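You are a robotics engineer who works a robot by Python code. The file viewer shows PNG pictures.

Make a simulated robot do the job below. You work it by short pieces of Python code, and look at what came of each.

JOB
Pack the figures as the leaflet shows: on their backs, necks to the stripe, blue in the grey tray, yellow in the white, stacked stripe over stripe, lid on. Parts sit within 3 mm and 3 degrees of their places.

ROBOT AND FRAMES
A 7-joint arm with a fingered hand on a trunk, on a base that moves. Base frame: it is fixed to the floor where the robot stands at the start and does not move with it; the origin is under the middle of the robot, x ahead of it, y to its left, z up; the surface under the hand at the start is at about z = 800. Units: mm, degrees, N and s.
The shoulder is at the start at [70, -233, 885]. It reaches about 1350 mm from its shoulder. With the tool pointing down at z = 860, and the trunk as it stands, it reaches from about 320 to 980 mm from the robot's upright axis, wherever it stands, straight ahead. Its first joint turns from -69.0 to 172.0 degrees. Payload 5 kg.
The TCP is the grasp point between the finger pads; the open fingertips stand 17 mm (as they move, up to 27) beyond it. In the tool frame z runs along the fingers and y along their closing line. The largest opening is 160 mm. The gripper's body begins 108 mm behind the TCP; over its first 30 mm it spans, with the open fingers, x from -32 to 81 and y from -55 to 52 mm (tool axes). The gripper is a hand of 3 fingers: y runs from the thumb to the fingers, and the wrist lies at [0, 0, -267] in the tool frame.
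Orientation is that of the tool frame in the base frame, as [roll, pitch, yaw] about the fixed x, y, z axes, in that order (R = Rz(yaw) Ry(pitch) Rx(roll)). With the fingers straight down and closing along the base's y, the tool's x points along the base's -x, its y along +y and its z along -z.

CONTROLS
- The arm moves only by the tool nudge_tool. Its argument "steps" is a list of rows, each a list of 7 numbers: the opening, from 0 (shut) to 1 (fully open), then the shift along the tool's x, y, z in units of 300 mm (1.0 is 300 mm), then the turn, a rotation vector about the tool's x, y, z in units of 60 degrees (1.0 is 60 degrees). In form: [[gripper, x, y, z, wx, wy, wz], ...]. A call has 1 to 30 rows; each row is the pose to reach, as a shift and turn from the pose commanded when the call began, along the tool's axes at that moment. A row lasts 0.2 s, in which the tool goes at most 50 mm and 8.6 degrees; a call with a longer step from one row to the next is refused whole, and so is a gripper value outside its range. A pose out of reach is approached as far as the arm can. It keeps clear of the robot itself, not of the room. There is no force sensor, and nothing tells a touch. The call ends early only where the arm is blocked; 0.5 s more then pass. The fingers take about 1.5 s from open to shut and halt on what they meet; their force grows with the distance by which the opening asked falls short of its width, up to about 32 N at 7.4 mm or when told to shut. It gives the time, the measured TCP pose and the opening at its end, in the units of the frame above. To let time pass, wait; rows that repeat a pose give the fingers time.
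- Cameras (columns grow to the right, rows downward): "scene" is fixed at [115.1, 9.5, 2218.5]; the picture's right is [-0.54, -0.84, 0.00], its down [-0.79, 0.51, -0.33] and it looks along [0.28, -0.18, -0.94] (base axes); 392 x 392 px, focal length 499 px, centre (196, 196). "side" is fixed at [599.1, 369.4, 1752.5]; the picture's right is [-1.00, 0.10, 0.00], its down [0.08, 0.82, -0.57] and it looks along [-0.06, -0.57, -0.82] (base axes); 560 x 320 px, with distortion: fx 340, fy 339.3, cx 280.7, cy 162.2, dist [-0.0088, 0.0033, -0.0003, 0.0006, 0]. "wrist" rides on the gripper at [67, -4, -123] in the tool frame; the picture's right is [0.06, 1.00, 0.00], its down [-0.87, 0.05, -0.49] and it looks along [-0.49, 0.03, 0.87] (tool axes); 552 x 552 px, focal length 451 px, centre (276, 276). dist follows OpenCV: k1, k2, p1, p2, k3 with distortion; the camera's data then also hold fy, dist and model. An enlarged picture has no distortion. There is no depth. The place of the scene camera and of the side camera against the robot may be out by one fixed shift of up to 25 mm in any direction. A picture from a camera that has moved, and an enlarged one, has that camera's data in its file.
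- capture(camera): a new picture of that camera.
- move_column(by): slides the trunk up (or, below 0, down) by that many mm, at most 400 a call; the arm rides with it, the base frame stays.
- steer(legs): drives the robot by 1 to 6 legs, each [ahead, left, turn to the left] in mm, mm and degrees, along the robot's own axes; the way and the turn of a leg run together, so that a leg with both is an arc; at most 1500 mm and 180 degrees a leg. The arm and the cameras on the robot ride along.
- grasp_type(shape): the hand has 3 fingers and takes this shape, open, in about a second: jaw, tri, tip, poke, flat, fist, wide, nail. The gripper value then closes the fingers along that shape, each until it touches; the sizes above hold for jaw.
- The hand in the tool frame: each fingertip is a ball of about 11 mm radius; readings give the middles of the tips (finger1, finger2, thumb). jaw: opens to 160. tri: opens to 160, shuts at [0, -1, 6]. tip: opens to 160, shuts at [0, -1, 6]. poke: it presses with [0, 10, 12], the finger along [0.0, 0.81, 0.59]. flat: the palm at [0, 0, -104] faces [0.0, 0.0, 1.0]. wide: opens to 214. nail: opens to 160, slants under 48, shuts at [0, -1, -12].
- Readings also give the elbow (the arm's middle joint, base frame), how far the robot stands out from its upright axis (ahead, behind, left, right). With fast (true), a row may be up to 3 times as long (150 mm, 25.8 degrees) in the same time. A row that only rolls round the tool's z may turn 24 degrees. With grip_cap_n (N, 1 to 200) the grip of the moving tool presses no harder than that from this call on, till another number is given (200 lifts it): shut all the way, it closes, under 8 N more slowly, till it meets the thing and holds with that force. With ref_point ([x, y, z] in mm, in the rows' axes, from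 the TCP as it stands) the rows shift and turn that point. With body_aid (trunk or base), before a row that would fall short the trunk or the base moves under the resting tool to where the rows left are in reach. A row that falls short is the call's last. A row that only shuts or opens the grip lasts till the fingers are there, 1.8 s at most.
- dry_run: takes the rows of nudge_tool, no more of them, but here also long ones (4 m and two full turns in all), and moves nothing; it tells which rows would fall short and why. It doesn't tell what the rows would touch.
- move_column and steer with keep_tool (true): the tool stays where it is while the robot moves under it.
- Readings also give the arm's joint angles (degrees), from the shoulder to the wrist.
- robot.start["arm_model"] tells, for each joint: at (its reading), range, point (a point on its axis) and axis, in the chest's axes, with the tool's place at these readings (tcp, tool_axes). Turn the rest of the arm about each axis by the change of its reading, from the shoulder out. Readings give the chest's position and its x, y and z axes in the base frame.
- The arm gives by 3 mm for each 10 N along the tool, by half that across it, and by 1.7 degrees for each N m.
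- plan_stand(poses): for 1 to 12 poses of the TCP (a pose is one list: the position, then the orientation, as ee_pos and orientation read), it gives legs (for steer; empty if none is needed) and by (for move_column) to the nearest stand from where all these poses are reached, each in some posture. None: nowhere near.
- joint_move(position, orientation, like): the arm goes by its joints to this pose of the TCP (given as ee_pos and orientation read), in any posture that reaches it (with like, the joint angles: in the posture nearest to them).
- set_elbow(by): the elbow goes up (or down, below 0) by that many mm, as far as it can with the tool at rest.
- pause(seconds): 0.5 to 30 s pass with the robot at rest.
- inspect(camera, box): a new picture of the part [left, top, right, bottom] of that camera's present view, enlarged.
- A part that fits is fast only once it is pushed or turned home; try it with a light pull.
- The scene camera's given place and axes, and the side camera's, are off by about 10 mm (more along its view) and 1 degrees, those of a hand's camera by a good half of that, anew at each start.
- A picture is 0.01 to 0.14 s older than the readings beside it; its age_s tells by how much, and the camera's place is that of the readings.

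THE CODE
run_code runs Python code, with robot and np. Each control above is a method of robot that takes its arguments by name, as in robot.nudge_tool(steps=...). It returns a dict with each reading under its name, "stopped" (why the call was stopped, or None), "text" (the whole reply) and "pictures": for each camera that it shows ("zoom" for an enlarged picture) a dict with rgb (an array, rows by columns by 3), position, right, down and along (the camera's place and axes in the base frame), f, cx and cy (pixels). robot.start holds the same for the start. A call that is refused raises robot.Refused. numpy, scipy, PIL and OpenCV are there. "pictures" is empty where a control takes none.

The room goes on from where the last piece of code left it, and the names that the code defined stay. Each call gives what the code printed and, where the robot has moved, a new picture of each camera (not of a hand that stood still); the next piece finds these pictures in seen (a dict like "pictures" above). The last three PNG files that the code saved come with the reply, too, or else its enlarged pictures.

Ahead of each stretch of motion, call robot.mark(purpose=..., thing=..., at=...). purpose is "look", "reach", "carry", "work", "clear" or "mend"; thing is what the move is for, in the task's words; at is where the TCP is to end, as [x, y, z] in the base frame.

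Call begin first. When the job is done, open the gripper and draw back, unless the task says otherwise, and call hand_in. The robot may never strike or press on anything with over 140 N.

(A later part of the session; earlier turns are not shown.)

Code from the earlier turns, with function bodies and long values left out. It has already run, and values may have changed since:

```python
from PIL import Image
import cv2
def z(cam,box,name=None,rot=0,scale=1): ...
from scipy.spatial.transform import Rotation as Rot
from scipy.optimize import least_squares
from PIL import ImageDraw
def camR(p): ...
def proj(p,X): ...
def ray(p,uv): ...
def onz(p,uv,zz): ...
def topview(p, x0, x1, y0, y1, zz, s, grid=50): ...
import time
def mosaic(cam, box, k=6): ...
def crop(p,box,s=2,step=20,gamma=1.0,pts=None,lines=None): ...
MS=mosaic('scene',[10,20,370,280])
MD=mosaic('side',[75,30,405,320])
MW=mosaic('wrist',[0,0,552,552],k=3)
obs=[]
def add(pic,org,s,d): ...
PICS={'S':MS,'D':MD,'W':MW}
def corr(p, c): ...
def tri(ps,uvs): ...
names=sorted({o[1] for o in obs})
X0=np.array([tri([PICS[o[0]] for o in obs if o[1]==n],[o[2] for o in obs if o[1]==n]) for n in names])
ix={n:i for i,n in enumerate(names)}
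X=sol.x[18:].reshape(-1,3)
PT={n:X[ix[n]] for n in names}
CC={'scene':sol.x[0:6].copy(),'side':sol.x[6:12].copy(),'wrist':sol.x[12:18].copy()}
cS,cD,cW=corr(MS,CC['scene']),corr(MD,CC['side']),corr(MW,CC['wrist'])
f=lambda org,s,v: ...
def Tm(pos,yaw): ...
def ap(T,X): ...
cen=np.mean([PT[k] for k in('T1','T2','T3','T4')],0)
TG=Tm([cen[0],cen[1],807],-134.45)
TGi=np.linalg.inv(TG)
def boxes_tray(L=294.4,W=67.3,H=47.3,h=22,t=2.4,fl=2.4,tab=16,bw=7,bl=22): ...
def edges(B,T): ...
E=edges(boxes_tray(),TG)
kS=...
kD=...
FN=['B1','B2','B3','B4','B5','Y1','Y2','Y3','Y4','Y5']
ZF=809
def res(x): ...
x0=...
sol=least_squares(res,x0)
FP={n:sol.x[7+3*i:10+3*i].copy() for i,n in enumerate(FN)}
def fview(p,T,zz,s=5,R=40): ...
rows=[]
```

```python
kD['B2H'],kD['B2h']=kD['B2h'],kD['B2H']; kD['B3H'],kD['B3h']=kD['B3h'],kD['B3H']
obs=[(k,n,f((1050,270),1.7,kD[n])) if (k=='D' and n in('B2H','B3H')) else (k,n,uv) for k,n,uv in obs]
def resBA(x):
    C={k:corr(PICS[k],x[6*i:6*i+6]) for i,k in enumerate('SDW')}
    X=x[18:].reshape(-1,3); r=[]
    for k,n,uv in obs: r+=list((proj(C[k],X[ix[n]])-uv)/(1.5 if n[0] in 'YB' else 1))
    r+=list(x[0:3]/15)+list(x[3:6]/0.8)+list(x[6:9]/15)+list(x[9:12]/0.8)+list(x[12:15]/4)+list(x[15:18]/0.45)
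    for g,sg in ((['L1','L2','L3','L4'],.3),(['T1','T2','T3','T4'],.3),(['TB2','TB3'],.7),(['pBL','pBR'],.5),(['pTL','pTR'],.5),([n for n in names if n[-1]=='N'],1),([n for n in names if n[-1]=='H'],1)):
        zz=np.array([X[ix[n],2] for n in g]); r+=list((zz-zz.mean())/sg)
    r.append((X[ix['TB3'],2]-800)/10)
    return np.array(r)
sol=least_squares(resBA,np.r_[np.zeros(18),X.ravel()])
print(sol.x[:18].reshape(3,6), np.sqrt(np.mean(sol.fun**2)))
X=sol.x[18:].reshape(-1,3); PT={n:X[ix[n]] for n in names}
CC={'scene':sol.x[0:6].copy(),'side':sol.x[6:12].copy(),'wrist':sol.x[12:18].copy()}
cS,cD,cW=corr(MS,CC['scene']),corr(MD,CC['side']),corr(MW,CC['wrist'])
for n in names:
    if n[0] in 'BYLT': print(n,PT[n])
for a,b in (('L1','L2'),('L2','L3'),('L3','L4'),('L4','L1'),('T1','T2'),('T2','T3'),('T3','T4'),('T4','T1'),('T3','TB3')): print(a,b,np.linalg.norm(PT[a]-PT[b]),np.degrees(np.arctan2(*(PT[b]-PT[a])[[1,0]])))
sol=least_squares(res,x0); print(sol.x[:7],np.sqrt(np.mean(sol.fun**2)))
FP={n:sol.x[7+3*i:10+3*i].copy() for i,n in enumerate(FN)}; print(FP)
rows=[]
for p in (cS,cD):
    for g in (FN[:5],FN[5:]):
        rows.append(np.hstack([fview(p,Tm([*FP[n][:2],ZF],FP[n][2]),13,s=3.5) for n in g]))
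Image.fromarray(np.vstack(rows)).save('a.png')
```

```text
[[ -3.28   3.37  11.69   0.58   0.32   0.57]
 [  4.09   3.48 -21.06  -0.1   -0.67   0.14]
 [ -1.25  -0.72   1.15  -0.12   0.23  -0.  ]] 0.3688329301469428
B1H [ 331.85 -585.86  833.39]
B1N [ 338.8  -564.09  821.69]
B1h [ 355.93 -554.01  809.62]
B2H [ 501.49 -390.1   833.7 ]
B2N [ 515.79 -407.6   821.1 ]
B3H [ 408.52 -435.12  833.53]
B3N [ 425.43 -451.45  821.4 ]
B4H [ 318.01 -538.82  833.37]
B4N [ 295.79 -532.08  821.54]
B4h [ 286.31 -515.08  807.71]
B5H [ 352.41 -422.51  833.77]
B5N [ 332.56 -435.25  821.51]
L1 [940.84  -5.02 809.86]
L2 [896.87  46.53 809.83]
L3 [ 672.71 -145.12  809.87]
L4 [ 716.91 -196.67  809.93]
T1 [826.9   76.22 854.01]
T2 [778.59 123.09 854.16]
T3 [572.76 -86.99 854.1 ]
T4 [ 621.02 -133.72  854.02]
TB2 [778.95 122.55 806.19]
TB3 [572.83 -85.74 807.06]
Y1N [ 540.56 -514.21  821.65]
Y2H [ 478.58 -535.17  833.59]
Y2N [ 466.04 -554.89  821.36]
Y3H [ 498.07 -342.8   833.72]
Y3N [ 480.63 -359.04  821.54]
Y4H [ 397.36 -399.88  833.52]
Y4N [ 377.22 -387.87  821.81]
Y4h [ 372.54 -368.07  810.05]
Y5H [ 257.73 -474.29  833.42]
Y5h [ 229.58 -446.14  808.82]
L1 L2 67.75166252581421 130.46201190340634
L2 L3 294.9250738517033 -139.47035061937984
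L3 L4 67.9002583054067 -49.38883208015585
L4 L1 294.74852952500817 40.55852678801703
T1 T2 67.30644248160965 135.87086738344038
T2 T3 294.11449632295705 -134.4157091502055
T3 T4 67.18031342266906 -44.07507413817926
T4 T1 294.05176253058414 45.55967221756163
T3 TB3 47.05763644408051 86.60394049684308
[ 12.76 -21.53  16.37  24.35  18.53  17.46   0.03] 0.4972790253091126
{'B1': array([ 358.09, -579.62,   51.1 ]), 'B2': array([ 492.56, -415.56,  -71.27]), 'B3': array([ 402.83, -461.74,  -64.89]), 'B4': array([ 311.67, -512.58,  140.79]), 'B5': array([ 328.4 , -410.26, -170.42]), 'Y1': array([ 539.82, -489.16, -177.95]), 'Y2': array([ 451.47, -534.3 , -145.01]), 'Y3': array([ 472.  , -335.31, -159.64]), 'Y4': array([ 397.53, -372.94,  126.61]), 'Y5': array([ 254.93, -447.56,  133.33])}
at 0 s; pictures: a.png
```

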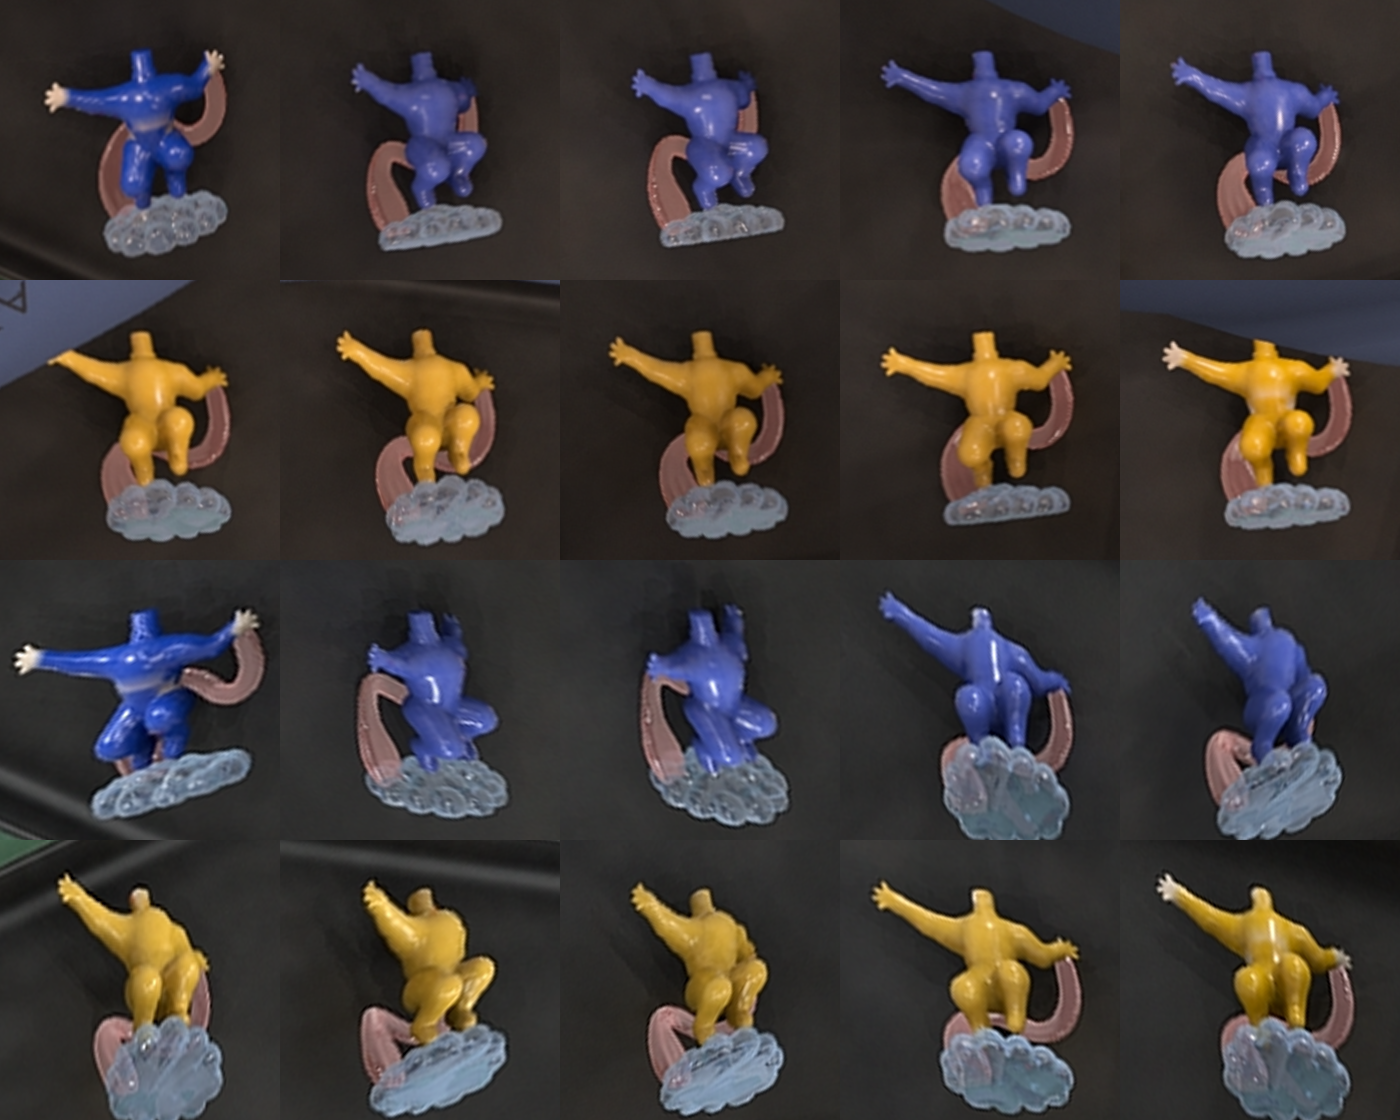

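```python
from scipy import ndimage as ndi
def figmask(p,cam):
    im=p['rgb'].astype(np.float32); mx=im.max(2); mn=im.min(2)
    m=((mx>82)|((mx-mn)>24)).astype(np.float32)
    return m
mS,mD=figmask(cS,'S'),figmask(cD,'D')
g=0.5
gx,gy,gz=np.arange(-32,32,g),np.arange(-36,32,g),np.arange(-6,36,g)
G=np.stack(np.meshgrid(gx,gy,gz,indexing='ij'),-1).reshape(-1,3)
votes=np.zeros(len(G)); 
for n in FN:
    P=ap(Tm([*FP[n][:2],ZF],FP[n][2]),G)
    for p,m in((cS,mS),(cD,mD)):
        uv=proj(p,P)-0.5
        votes+=ndi.map_coordinates(m,[uv[:,1],uv[:,0]],order=1)
V=(votes>18.4).reshape(len(gx),len(gy),len(gz))
lab,nl=ndi.label(V); cnt=np.bincount(lab.ravel()); cnt[0]=0; V=lab==cnt.argmax()
HP=G[V.ravel()]; print(HP.min(0),HP.max(0),len(HP)*g**3,HP.mean(0))
import matplotlib; matplotlib.use('Agg'); import matplotlib.pyplot as plt
fig,ax=plt.subplots(2,2,figsize=(14,13))
top=np.where(V,gz[None,None,:],-np.inf).max(2); bot=np.where(V,gz[None,None,:],np.inf).min(2)
a=ax[0,0].imshow(top.T,origin='lower',extent=[gx[0],gx[-1],gy[0],gy[-1]],cmap='turbo');plt.colorbar(a)
a=ax[0,1].imshow(bot.T,origin='lower',extent=[gx[0],gx[-1],gy[0],gy[-1]],cmap='turbo');plt.colorbar(a)
a=ax[1,0].imshow(np.where(V,gx[:,None,None],-np.inf).max(0).T,origin='lower',extent=[gy[0],gy[-1],gz[0],gz[-1]],cmap='turbo');plt.colorbar(a)
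a=ax[1,1].imshow(np.where(V,gx[:,None,None],np.inf).min(0).T,origin='lower',extent=[gy[0],gy[-1],gz[0],gz[-1]],cmap='turbo');plt.colorbar(a)
for a in ax.ravel(): a.grid(alpha=.3)
plt.tight_layout();plt.savefig('a.png',dpi=90);plt.close()
```

```text
[-23.5 -30.   -6. ] [23.  25.  35.5] 21710.125 [ 3.98 -7.28 11.17]
Traceback (most recent call last):
  File "code14", line 20, in <module>
    import matplotlib; matplotlib.use('Agg'); import matplotlib.pyplot as plt
    ^^^^^^^^^^^^^^^^^
ModuleNotFoundError: No module named 'matplotlib'
at 0 s; pictures: none, as the robot has not moved
```

```python
def hmap(A,ex,ey,lo,hi,s=10,title=''):
    ok=np.isfinite(A); c=cv2.applyColorMap((np.clip((np.where(ok,A,lo)-lo)/(hi-lo),0,1)*255).astype(np.uint8),cv2.COLORMAP_TURBO)[...,::-1].copy(); c[~ok]=255
    im=np.flipud(c.transpose(1,0,2)); I=Image.fromarray(im).resize((int((ex[-1]-ex[0]+g)*s),int((ey[-1]-ey[0]+g)*s)),Image.NEAREST); d=ImageDraw.Draw(I)
    for x in range(int(np.ceil(ex[0]/10)*10),int(ex[-1]),10): d.line([((x-ex[0])*s,0),((x-ex[0])*s,I.height)],fill='gray'); d.text(((x-ex[0])*s+2,2),str(x),fill='black')
    for y in range(int(np.ceil(ey[0]/10)*10),int(ey[-1]),10): d.line([(0,(ey[-1]-y)*s),(I.width,(ey[-1]-y)*s)],fill='gray'); d.text((2,(ey[-1]-y)*s+2),str(y),fill='black')
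    d.text((40,14),title+f' {lo}..{hi}',fill='black')
    return I
def sheet(ims,nc):
    w=max(i.width for i in ims);h=max(i.height for i in ims); S=Image.new('RGB',(w*nc,h*(-(-len(ims)//nc))),'white')
    for k,i in enumerate(ims): S.paste(i,(k%nc*w,k//nc*h))
    return S
Image.fromarray((mS[680:1500,1130:1950]*255).astype(np.uint8)).save('b.png')
Image.fromarray((mD[270:840,1050:1830]*255).astype(np.uint8)).save('c.png')
def showV(V):
    return sheet([hmap(np.where(V,gz[None,None,:],-np.inf).max(2),gx,gy,-5,35,title='top z'),hmap(np.where(V,gz[None,None,:],np.inf).min(2),gx,gy,-5,35,title='bottom z'),
 hmap(np.where(V,gx[:,None,None],-np.inf).max(0),gy,gz,-25,25,title='max x'),hmap(np.where(V,gx[:,None,None],np.inf).min(0),gy,gz,-25,25,title='min x')],2)
showV(V).save('a.png')
```

```text
at 0 s; pictures: b.png, c.png, a.png
```

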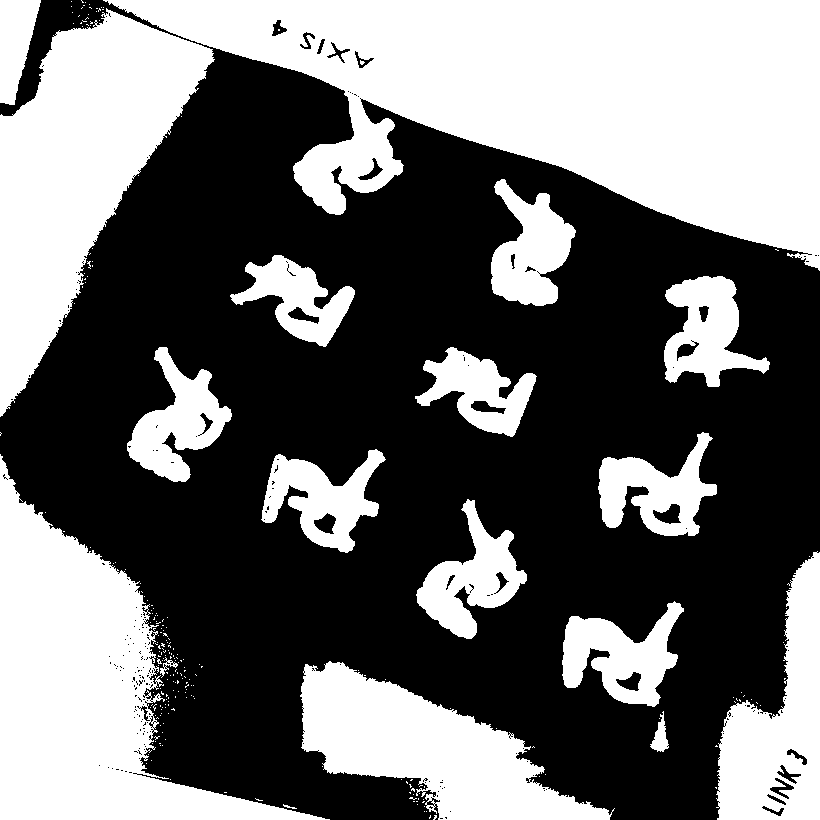

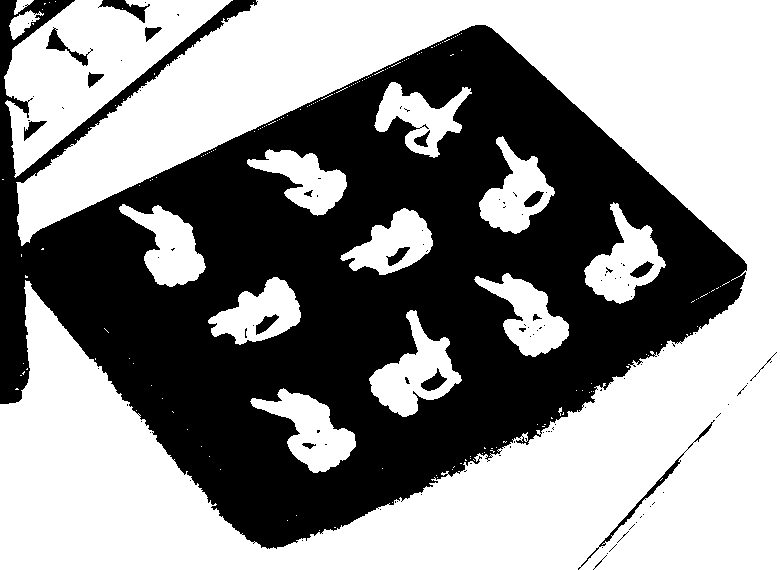

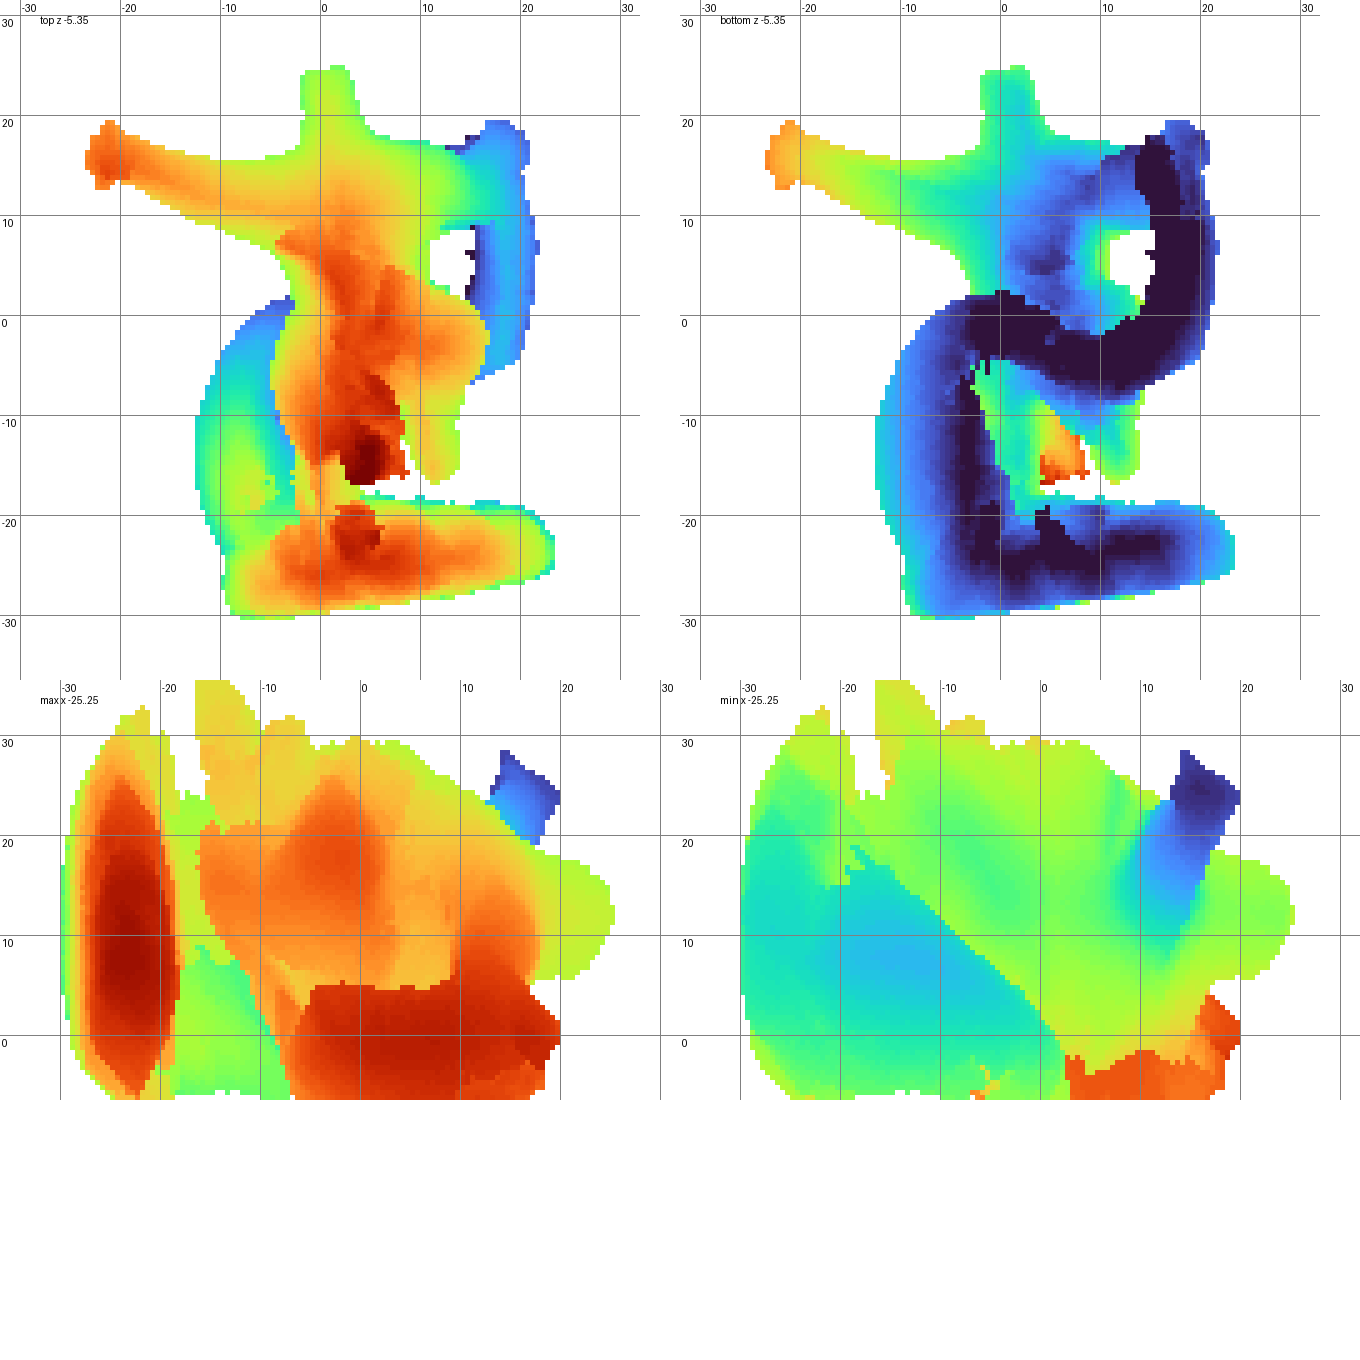

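```python
def fcrop(p,n,R=68,s=3.2,gamma=0.85):
    c=proj(p,ap(Tm([*FP[n][:2],ZF],FP[n][2]),[0,-2,12]))
    return crop(p,[c[0]-R,c[1]-R,c[0]+R,c[1]+R],s=s,step=0,gamma=gamma)
sheet([fcrop(cD,n,R=56,s=3.3) for n in FN],4).save('a.png')
crop(cS,[720,500,940,830],s=3.5,step=50,gamma=0.5).save('b.png')
crop(cD,[840,100,1220,700],s=2,step=50,gamma=0.5).save('c.png')
```

```text
at 0 s; pictures: a.png, b.png, c.png
```

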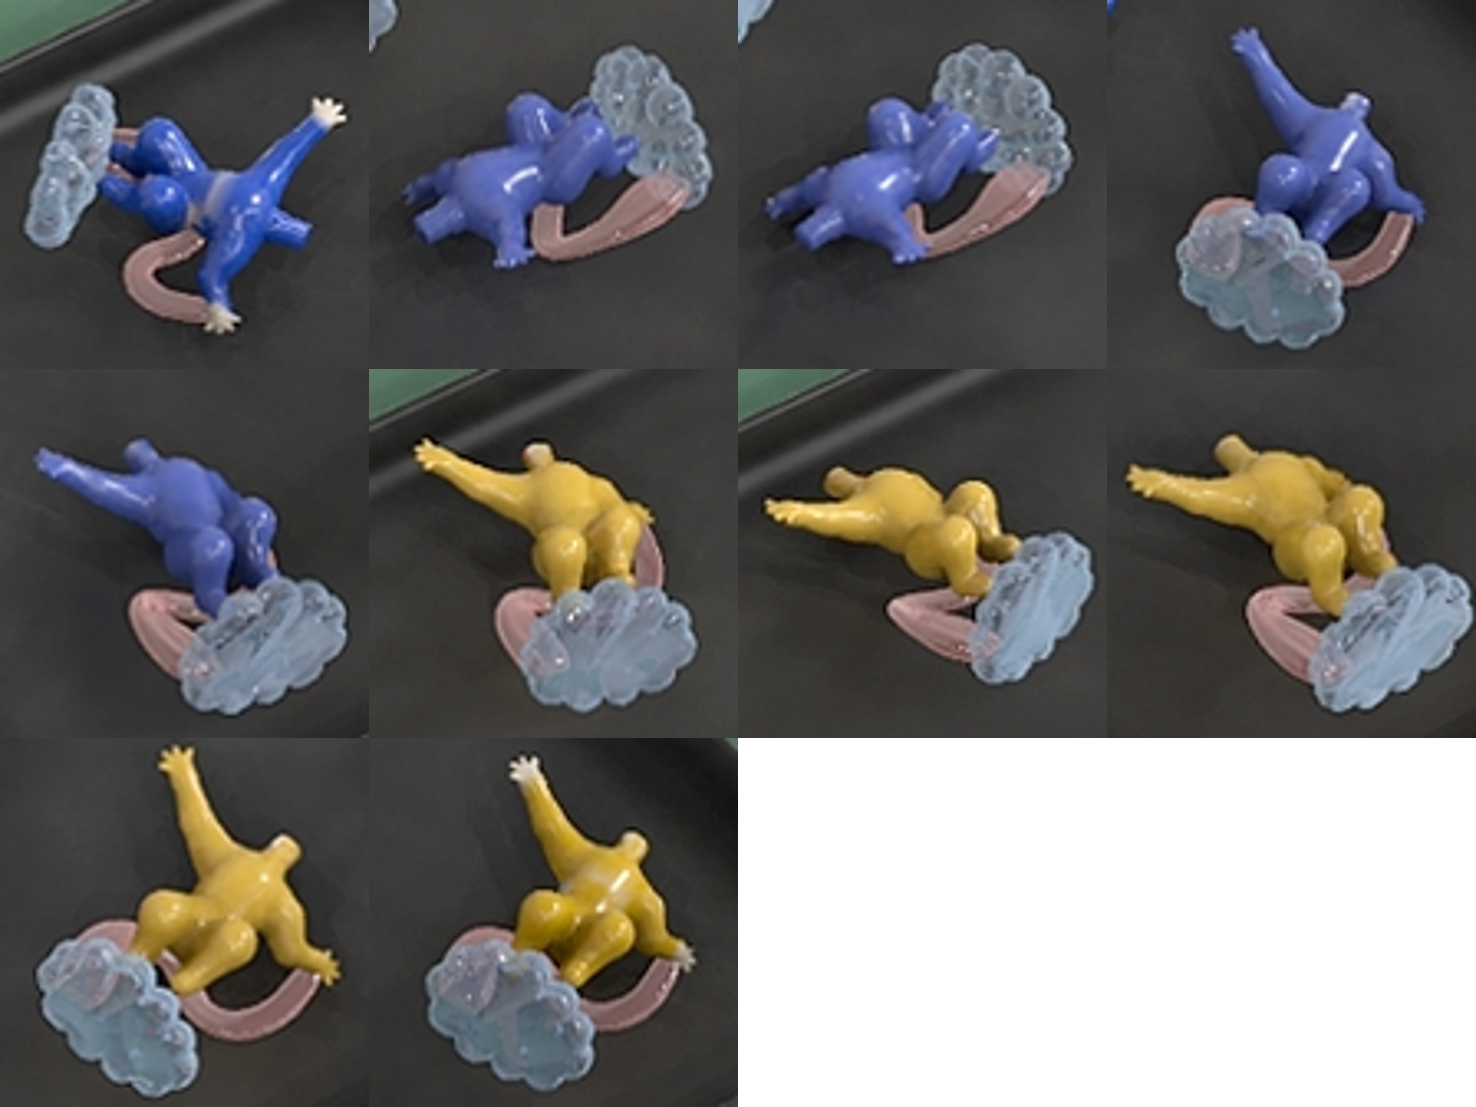

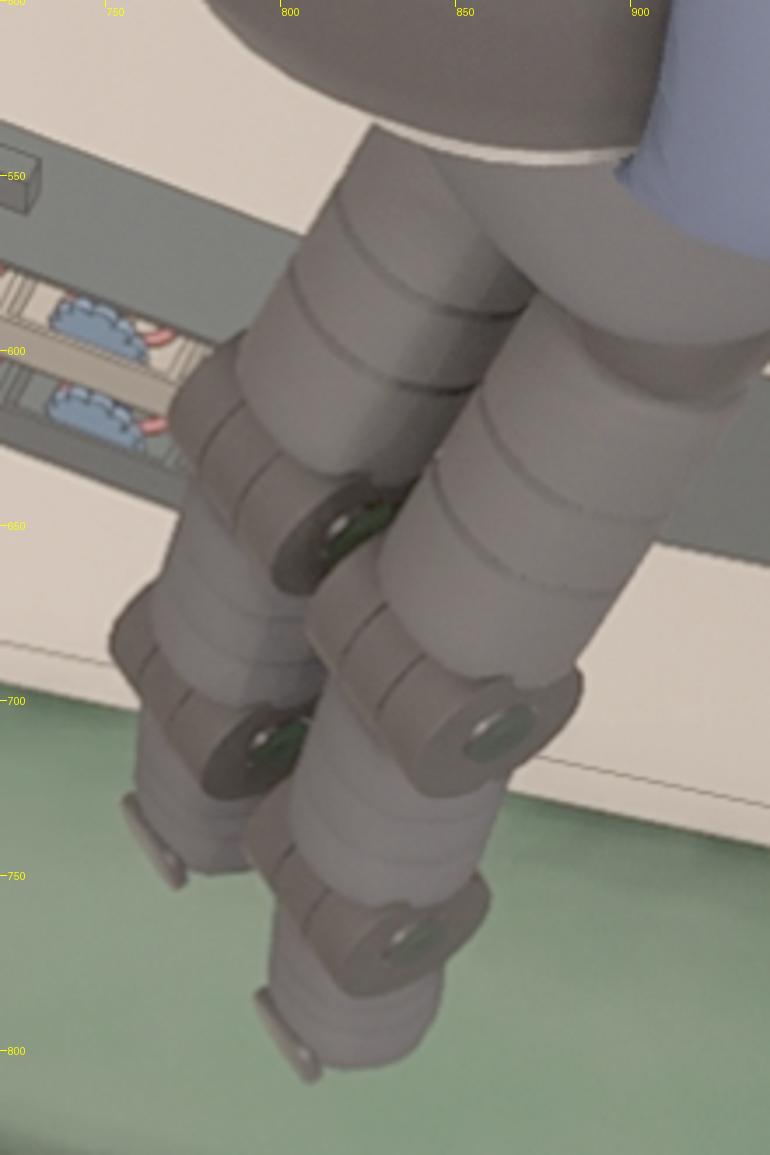

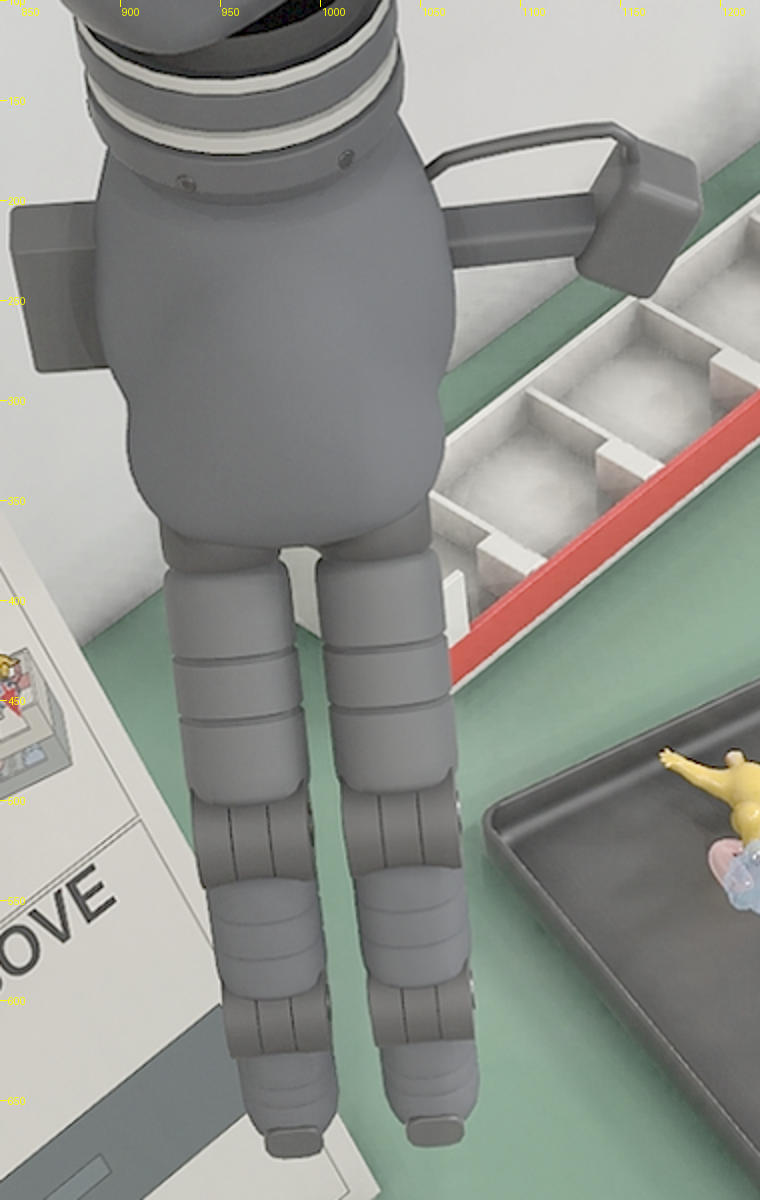

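```python
def classes(p,n,cam):
    c=proj(p,ap(Tm([*FP[n][:2],ZF],FP[n][2]),[0,-2,12])); R=80 if cam=='S' else 62
    l,t=int(c[0]-R),int(c[1]-R); im=cv2.GaussianBlur(p['rgb'][t:t+2*R,l:l+2*R].astype(np.float32),(0,0),0.6)
    r,gg,b=im[...,0],im[...,1],im[...,2]
    fg=((im.max(2)>82)|((im.max(2)-im.min(2))>28))
    body=((b-gg>38)&(b-r>35)) if n[0]=='B' else ((gg-b>40)&(r-b>55))
    rib=(r-gg>14)&(abs(gg-b)<18)&fg&~body
    cloud=fg&~body&~rib
    return (l,t),im,fg,body,rib,cloud
ims=[]
for p,cam in((cS,'S'),(cD,'D')):
    for n in FN:
        o,im,fg,body,rib,cloud=classes(p,n,cam)
        v=np.zeros(im.shape,np.uint8); v[cloud]=(0,200,200); v[rib]=(220,80,80); v[body]=(240,220,0)
        ims.append(Image.fromarray(v).resize((280,280),Image.NEAREST))
sheet(ims,5).save('a.png')
```

```text
at 0 s; pictures: a.png
```

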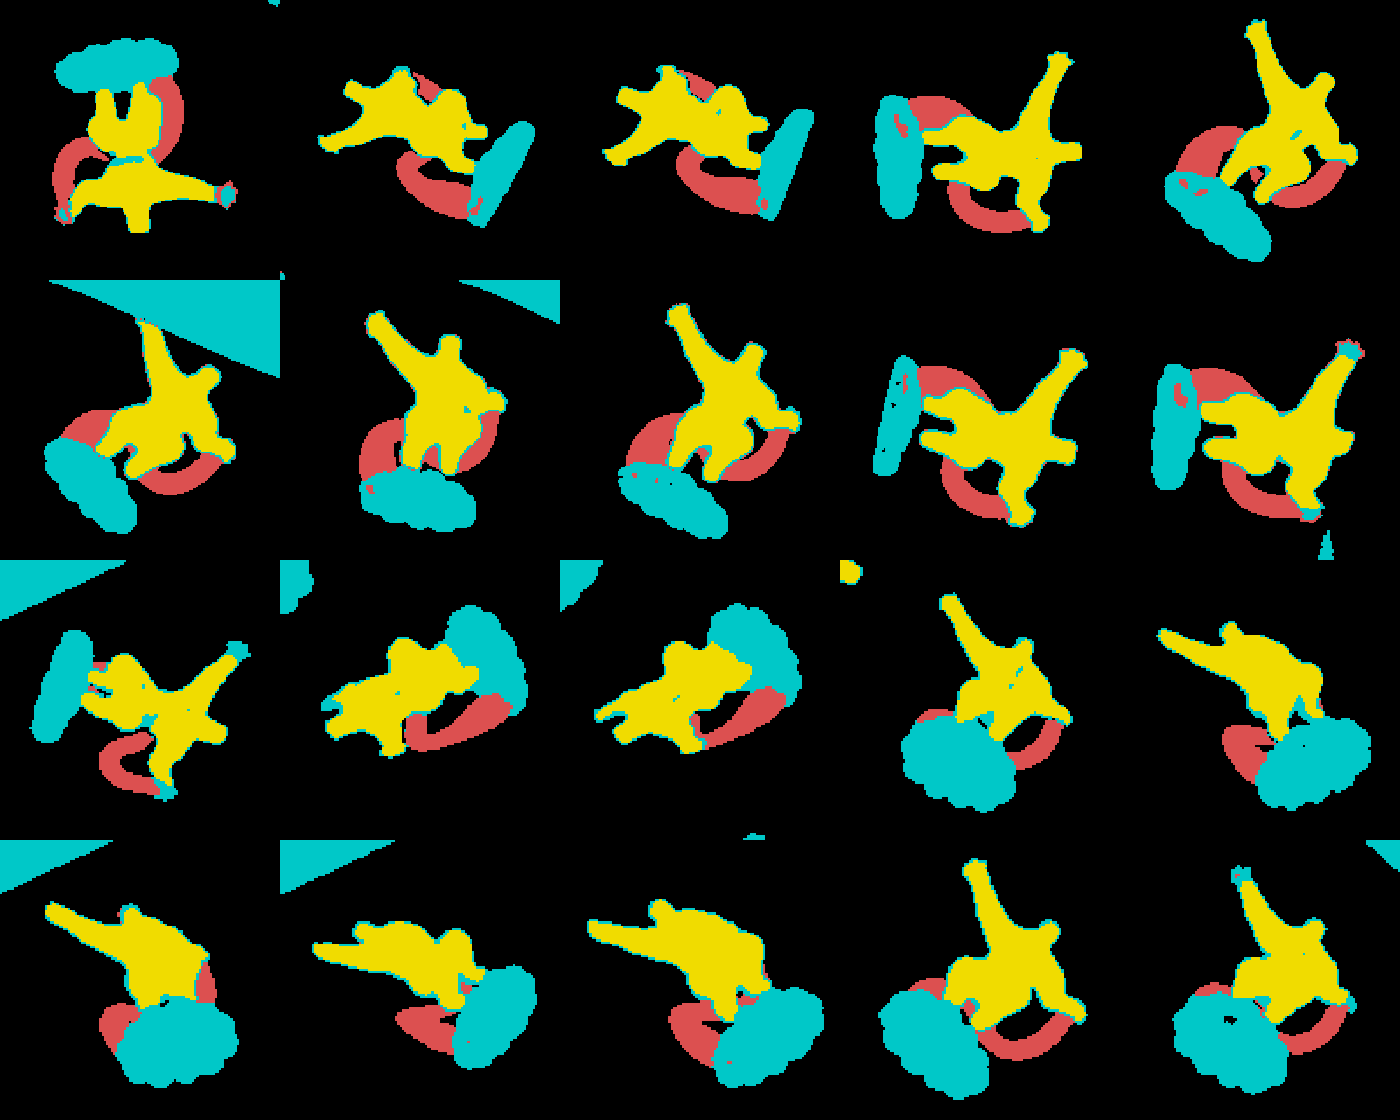

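```python
nodes=dict(nt=(0.5,23,12.7,2.8),nb=(1,17,12.7,3),ch=(2.5,11,13.5,6.8),be=(3,4,12.5,5.5),pe=(4,-1,11.5,5),
 ls=(-3,12.5,15.5,4.2),le=(-12,13,20,3),lw=(-18.5,15.5,23,1.8),lh=(-21.5,16.4,24.3,2.4),
 ss=(8,13,10,4.2),se=(14,12.5,5,3),sw=(17,15.5,1.5,1.8),sh=(18.5,17.4,0,2.4),
 lp=(0,-2,13,4),lk=(2,-8,21,4),la=(0,-15,14,2.3),lt=(1.5,-18,17,2),
 rp=(8,-2,10,4),rk=(12,-2,19,4),ra=(10.5,-12,13,2.3),rt=(12,-15,16,2))
links=[('nt','nb'),('nb','ch'),('ch','be'),('be','pe'),('ch','ls'),('ls','le'),('le','lw'),('lw','lh'),('ch','ss'),('ss','se'),('se','sw'),('sw','sh'),('pe','lp'),('lp','lk'),('lk','la'),('la','lt'),('pe','rp'),('rp','rk'),('rk','ra'),('ra','rt')]
links=[l for l in links if l!=('nb','ch')]
nk=list(nodes); ni={k:i for i,k in enumerate(nk)}
ribn=[(18,14,-0.5,2),(19,6,-0.5,2.5),(17,-1,-0.5,2.5),(11,-4.5,-1,2.5),(4,-3,-1,2.5),(-2,-0.5,0,2.5),(-6.5,-5,2.5,3),(-8,-13,6,3.8),(-6,-22,10,3.8)]
NC=12
cl=[(7+12.5*np.cos(a),-24.3+0.087*12.5*np.cos(a),11+9*np.sin(a)-2*np.cos(a),3.8) for a in np.arange(NC)*2*np.pi/NC]
P0=np.array([nodes[k] for k in nk]+ribn+cl,float); nb_=len(nk); nr_=len(ribn)
def weights():
    Wt=[];lab=[]
    def seg(i,j,n,l):
        for t in np.linspace(0,1,n):
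            w=np.zeros(len(P0)); w[i]+=1-t; w[j]+=t; Wt.append(w); lab.append(l)
    for a,b in links: seg(ni[a],ni[b],6,0)
    for i in range(nr_-1): seg(nb_+i,nb_+i+1,5,1)
    c0=nb_+nr_
    for i in range(NC):
        for t in (1,0.66,0.33):
            w=np.zeros(len(P0)); w[c0:]+=(1-t)/NC; w[c0+i]+=t; Wt.append(w); lab.append(2)
    return np.array(Wt),np.array(lab)
WT,LAB=weights()
def contour(m,up=4):
    M=cv2.resize(cv2.GaussianBlur(m.astype(np.float32),(0,0),0.6),None,fx=up,fy=up,interpolation=cv2.INTER_CUBIC)>0.5
    cs,_=cv2.findContours(M.astype(np.uint8),cv2.RETR_LIST,cv2.CHAIN_APPROX_NONE)
    return np.vstack([c[::6,0,:] for c in cs if len(c)>60]+[np.zeros((0,2))])/up+0.5/up
VW=[]
for p,cam in((cS,'S'),(cD,'D')):
    for n in FN:
        if cam=='S' and n in('Y1',): continue
        o,im,fg,body,rib,cloud=classes(p,n,cam)
        lab,nl=ndi.label(fg); keep=lab==np.bincount(lab[body]).argmax()
        for i in range(1,nl+1):
            cc=np.array(ndi.center_of_mass(lab==i))
            if np.linalg.norm(cc-fg.shape[0]/2)<0.36*fg.shape[0]: keep|=lab==i
        fg=keep; C=contour(fg)
        b2=ndi.binary_fill_holes(body&fg); Cb=contour(b2)
        near=lambda m,C,d: ndi.map_coordinates(ndi.distance_transform_edt(~m),[C[:,1]-.5,C[:,0]-.5],order=1)<d
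        rb=ndi.binary_opening(rib,iterations=2); cb=ndi.binary_opening(cloud,iterations=3)
        Cb=Cb[near(rb,Cb,2.5)|(near(cb,Cb,2.5)&(cam=='D')&(n in('B2','B3')))]
        dt=ndi.distance_transform_edt(fg)-ndi.distance_transform_edt(~fg); dt=dt-0.5*np.sign(dt)
        VW.append(dict(p=p,n=n,o=np.array(o),C=C,Cb=Cb,dt=dt,im=im))
def sph2d(p,T,S):
    P=ap(T,S[:,:3]); return proj(p,P),S[:,3]*p['f']/np.linalg.norm(P-p['position'],axis=1)
def resF(x):
    P=x[:P0.size].reshape(-1,4); S=WT@P; dp=x[P0.size:].reshape(-1,3); r=[]
    for v in VW:
        q=FP[v['n']]+dp[FN.index(v['n'])]
        uv,rr=sph2d(v['p'],Tm([q[0],q[1],ZF],q[2]),S); uv=uv-v['o']
        r.append((np.hypot(v['C'][:,None,0]-uv[:,0],v['C'][:,None,1]-uv[:,1])-rr).min(1)-0.3)
        b=LAB==0
        if len(v['Cb']): r.append((np.hypot(v['Cb'][:,None,0]-uv[b,0],v['Cb'][:,None,1]-uv[b,1])-rr[b]).min(1))
        r.append(np.maximum(rr+0.3-ndi.map_coordinates(v['dt'],[uv[:,1]-.5,uv[:,0]-.5],order=1,mode='nearest'),0))
    r.append(((P-P0)/np.array([3,3,3,1])).ravel()); r.append((dp*2).ravel())
    return np.concatenate(r)
t0=time.time()
sol=least_squares(resF,np.r_[P0.ravel(),np.zeros(30)],loss='soft_l1',max_nfev=14,diff_step=None)
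print(time.time()-t0,np.sqrt(np.mean(sol.fun**2)))
PM=sol.x[:P0.size].reshape(-1,4); SM=WT@PM
for i,k in enumerate(nk): print(k,PM[i])
print(PM[nb_:]); dp=sol.x[P0.size:].reshape(-1,3); print(dp)
```

```text
75.52730965614319 0.7490652045789569
nt [ 0.43 22.88 12.69  2.88]
nb [ 2.49 12.05 11.68  3.88]
ch [ 2.44 10.48 13.73  7.58]
be [ 3.31  0.01 13.4   5.15]
pe [ 5.63 -1.87 15.1   5.27]
ls [-3.82 11.18 14.48  4.69]
le [-11.8   12.57  18.25   3.25]
lw [-18.33  15.43  21.98   2.29]
lh [-21.11  16.04  24.2    3.05]
ss [10.22 13.55  9.99  4.01]
se [13.93 11.84  5.72  3.03]
sw [16.87 17.33  2.04  1.07]
sh [18.29 17.22 -0.08  2.69]
lp [ 1.12 -3.16 14.21  5.62]
lk [ 1.13 -8.97 21.51  4.36]
la [  0.6  -12.74  12.53   2.66]
lt [  2.23 -20.22  14.21   1.94]
rp [ 8.83 -2.28 12.15  4.07]
rk [11.98 -2.32 17.92  4.6 ]
ra [10.33 -8.93 13.21  2.57]
rt [ 11.41 -13.77  14.79   2.43]
[[ 18.4   12.24   0.17   2.33]
 [ 19.02   5.03  -1.25   2.86]
 [ 17.4   -1.89  -1.33   2.62]
 [ 11.85  -5.46  -2.26   2.64]
 [  3.46  -4.28  -2.88   1.18]
 [ -3.24   0.72  -1.52   1.74]
 [ -8.45  -4.66   3.79   2.27]
 [ -9.23 -12.45   7.22   3.76]
 [ -6.83 -19.52   7.57   4.82]
 [ 19.84 -22.96   6.9    3.79]
 [ 19.09 -23.05  13.77   3.45]
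 [ 14.73 -23.45  18.74   3.87]
 [  8.53 -23.97  21.35   4.49]
 [  0.11 -25.87  23.45   3.  ]
 [ -4.73 -26.58  18.13   3.05]
 [ -7.1  -27.07  11.32   3.13]
 [ -4.8  -26.75   4.     3.53]
 [  1.53 -25.72  -0.38   3.6 ]
 [  8.8  -24.95  -1.06   3.3 ]
 [ 14.66 -23.79  -0.09   3.23]
 [ 17.15 -24.44   1.     2.43]]
[[-0.58  0.03 -0.34]
 [-0.24 -0.15 -0.2 ]
 [-0.06 -0.33  0.82]
 [ 0.02 -0.09 -0.53]
 [-0.07  0.23 -0.03]
 [ 0.05  0.36  1.23]
 [-0.21 -0.12  0.37]
 [-0.26  0.09  0.36]
 [-0.12 -0.23 -0.57]
 [-0.02 -0.19 -0.31]]
at 0 s; pictures: none, as the robot has not moved
```

```python
for i,n in enumerate(FN): FP[n]=FP[n]+dp[i]
eu=PT['pBR']-PT['pBL']; eu/=np.linalg.norm(eu); ev=(PT['pTL']+PT['pTR']-PT['pBL']-PT['pBR'])/2; ev-=eu*(ev@eu); print(np.linalg.norm(ev)); ev/=np.linalg.norm(ev)
def leaf(p,u0,u1,v0,v1,s=12):
    U,Vv=np.meshgrid(np.arange(u0,u1,1/s),np.arange(v1,v0,-1/s))
    uv=proj(p,PT['pBL']+U[...,None]*eu+Vv[...,None]*ev).astype(np.float32)
    return cv2.remap(p['rgb'],uv[...,0]-.5,uv[...,1]-.5,cv2.INTER_CUBIC)
MW6=corr(mosaic('wrist',[0,270,420,552],k=6),CC['wrist'])
LP={}
for nm,box in (('p2',(110,212,150,235)),('p3',(212,314,150,235)),('p4',(314,416,150,235))):
    LP[nm]=dict(rgb=leaf(MW6,*box))
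    crop(LP[nm],[0,0,1224,1020],s=1,step=50,gamma=0.75).save(nm+'.png')
```

```text
302.96098647669953
at 0 s; pictures: p2.png, p3.png, p4.png
```

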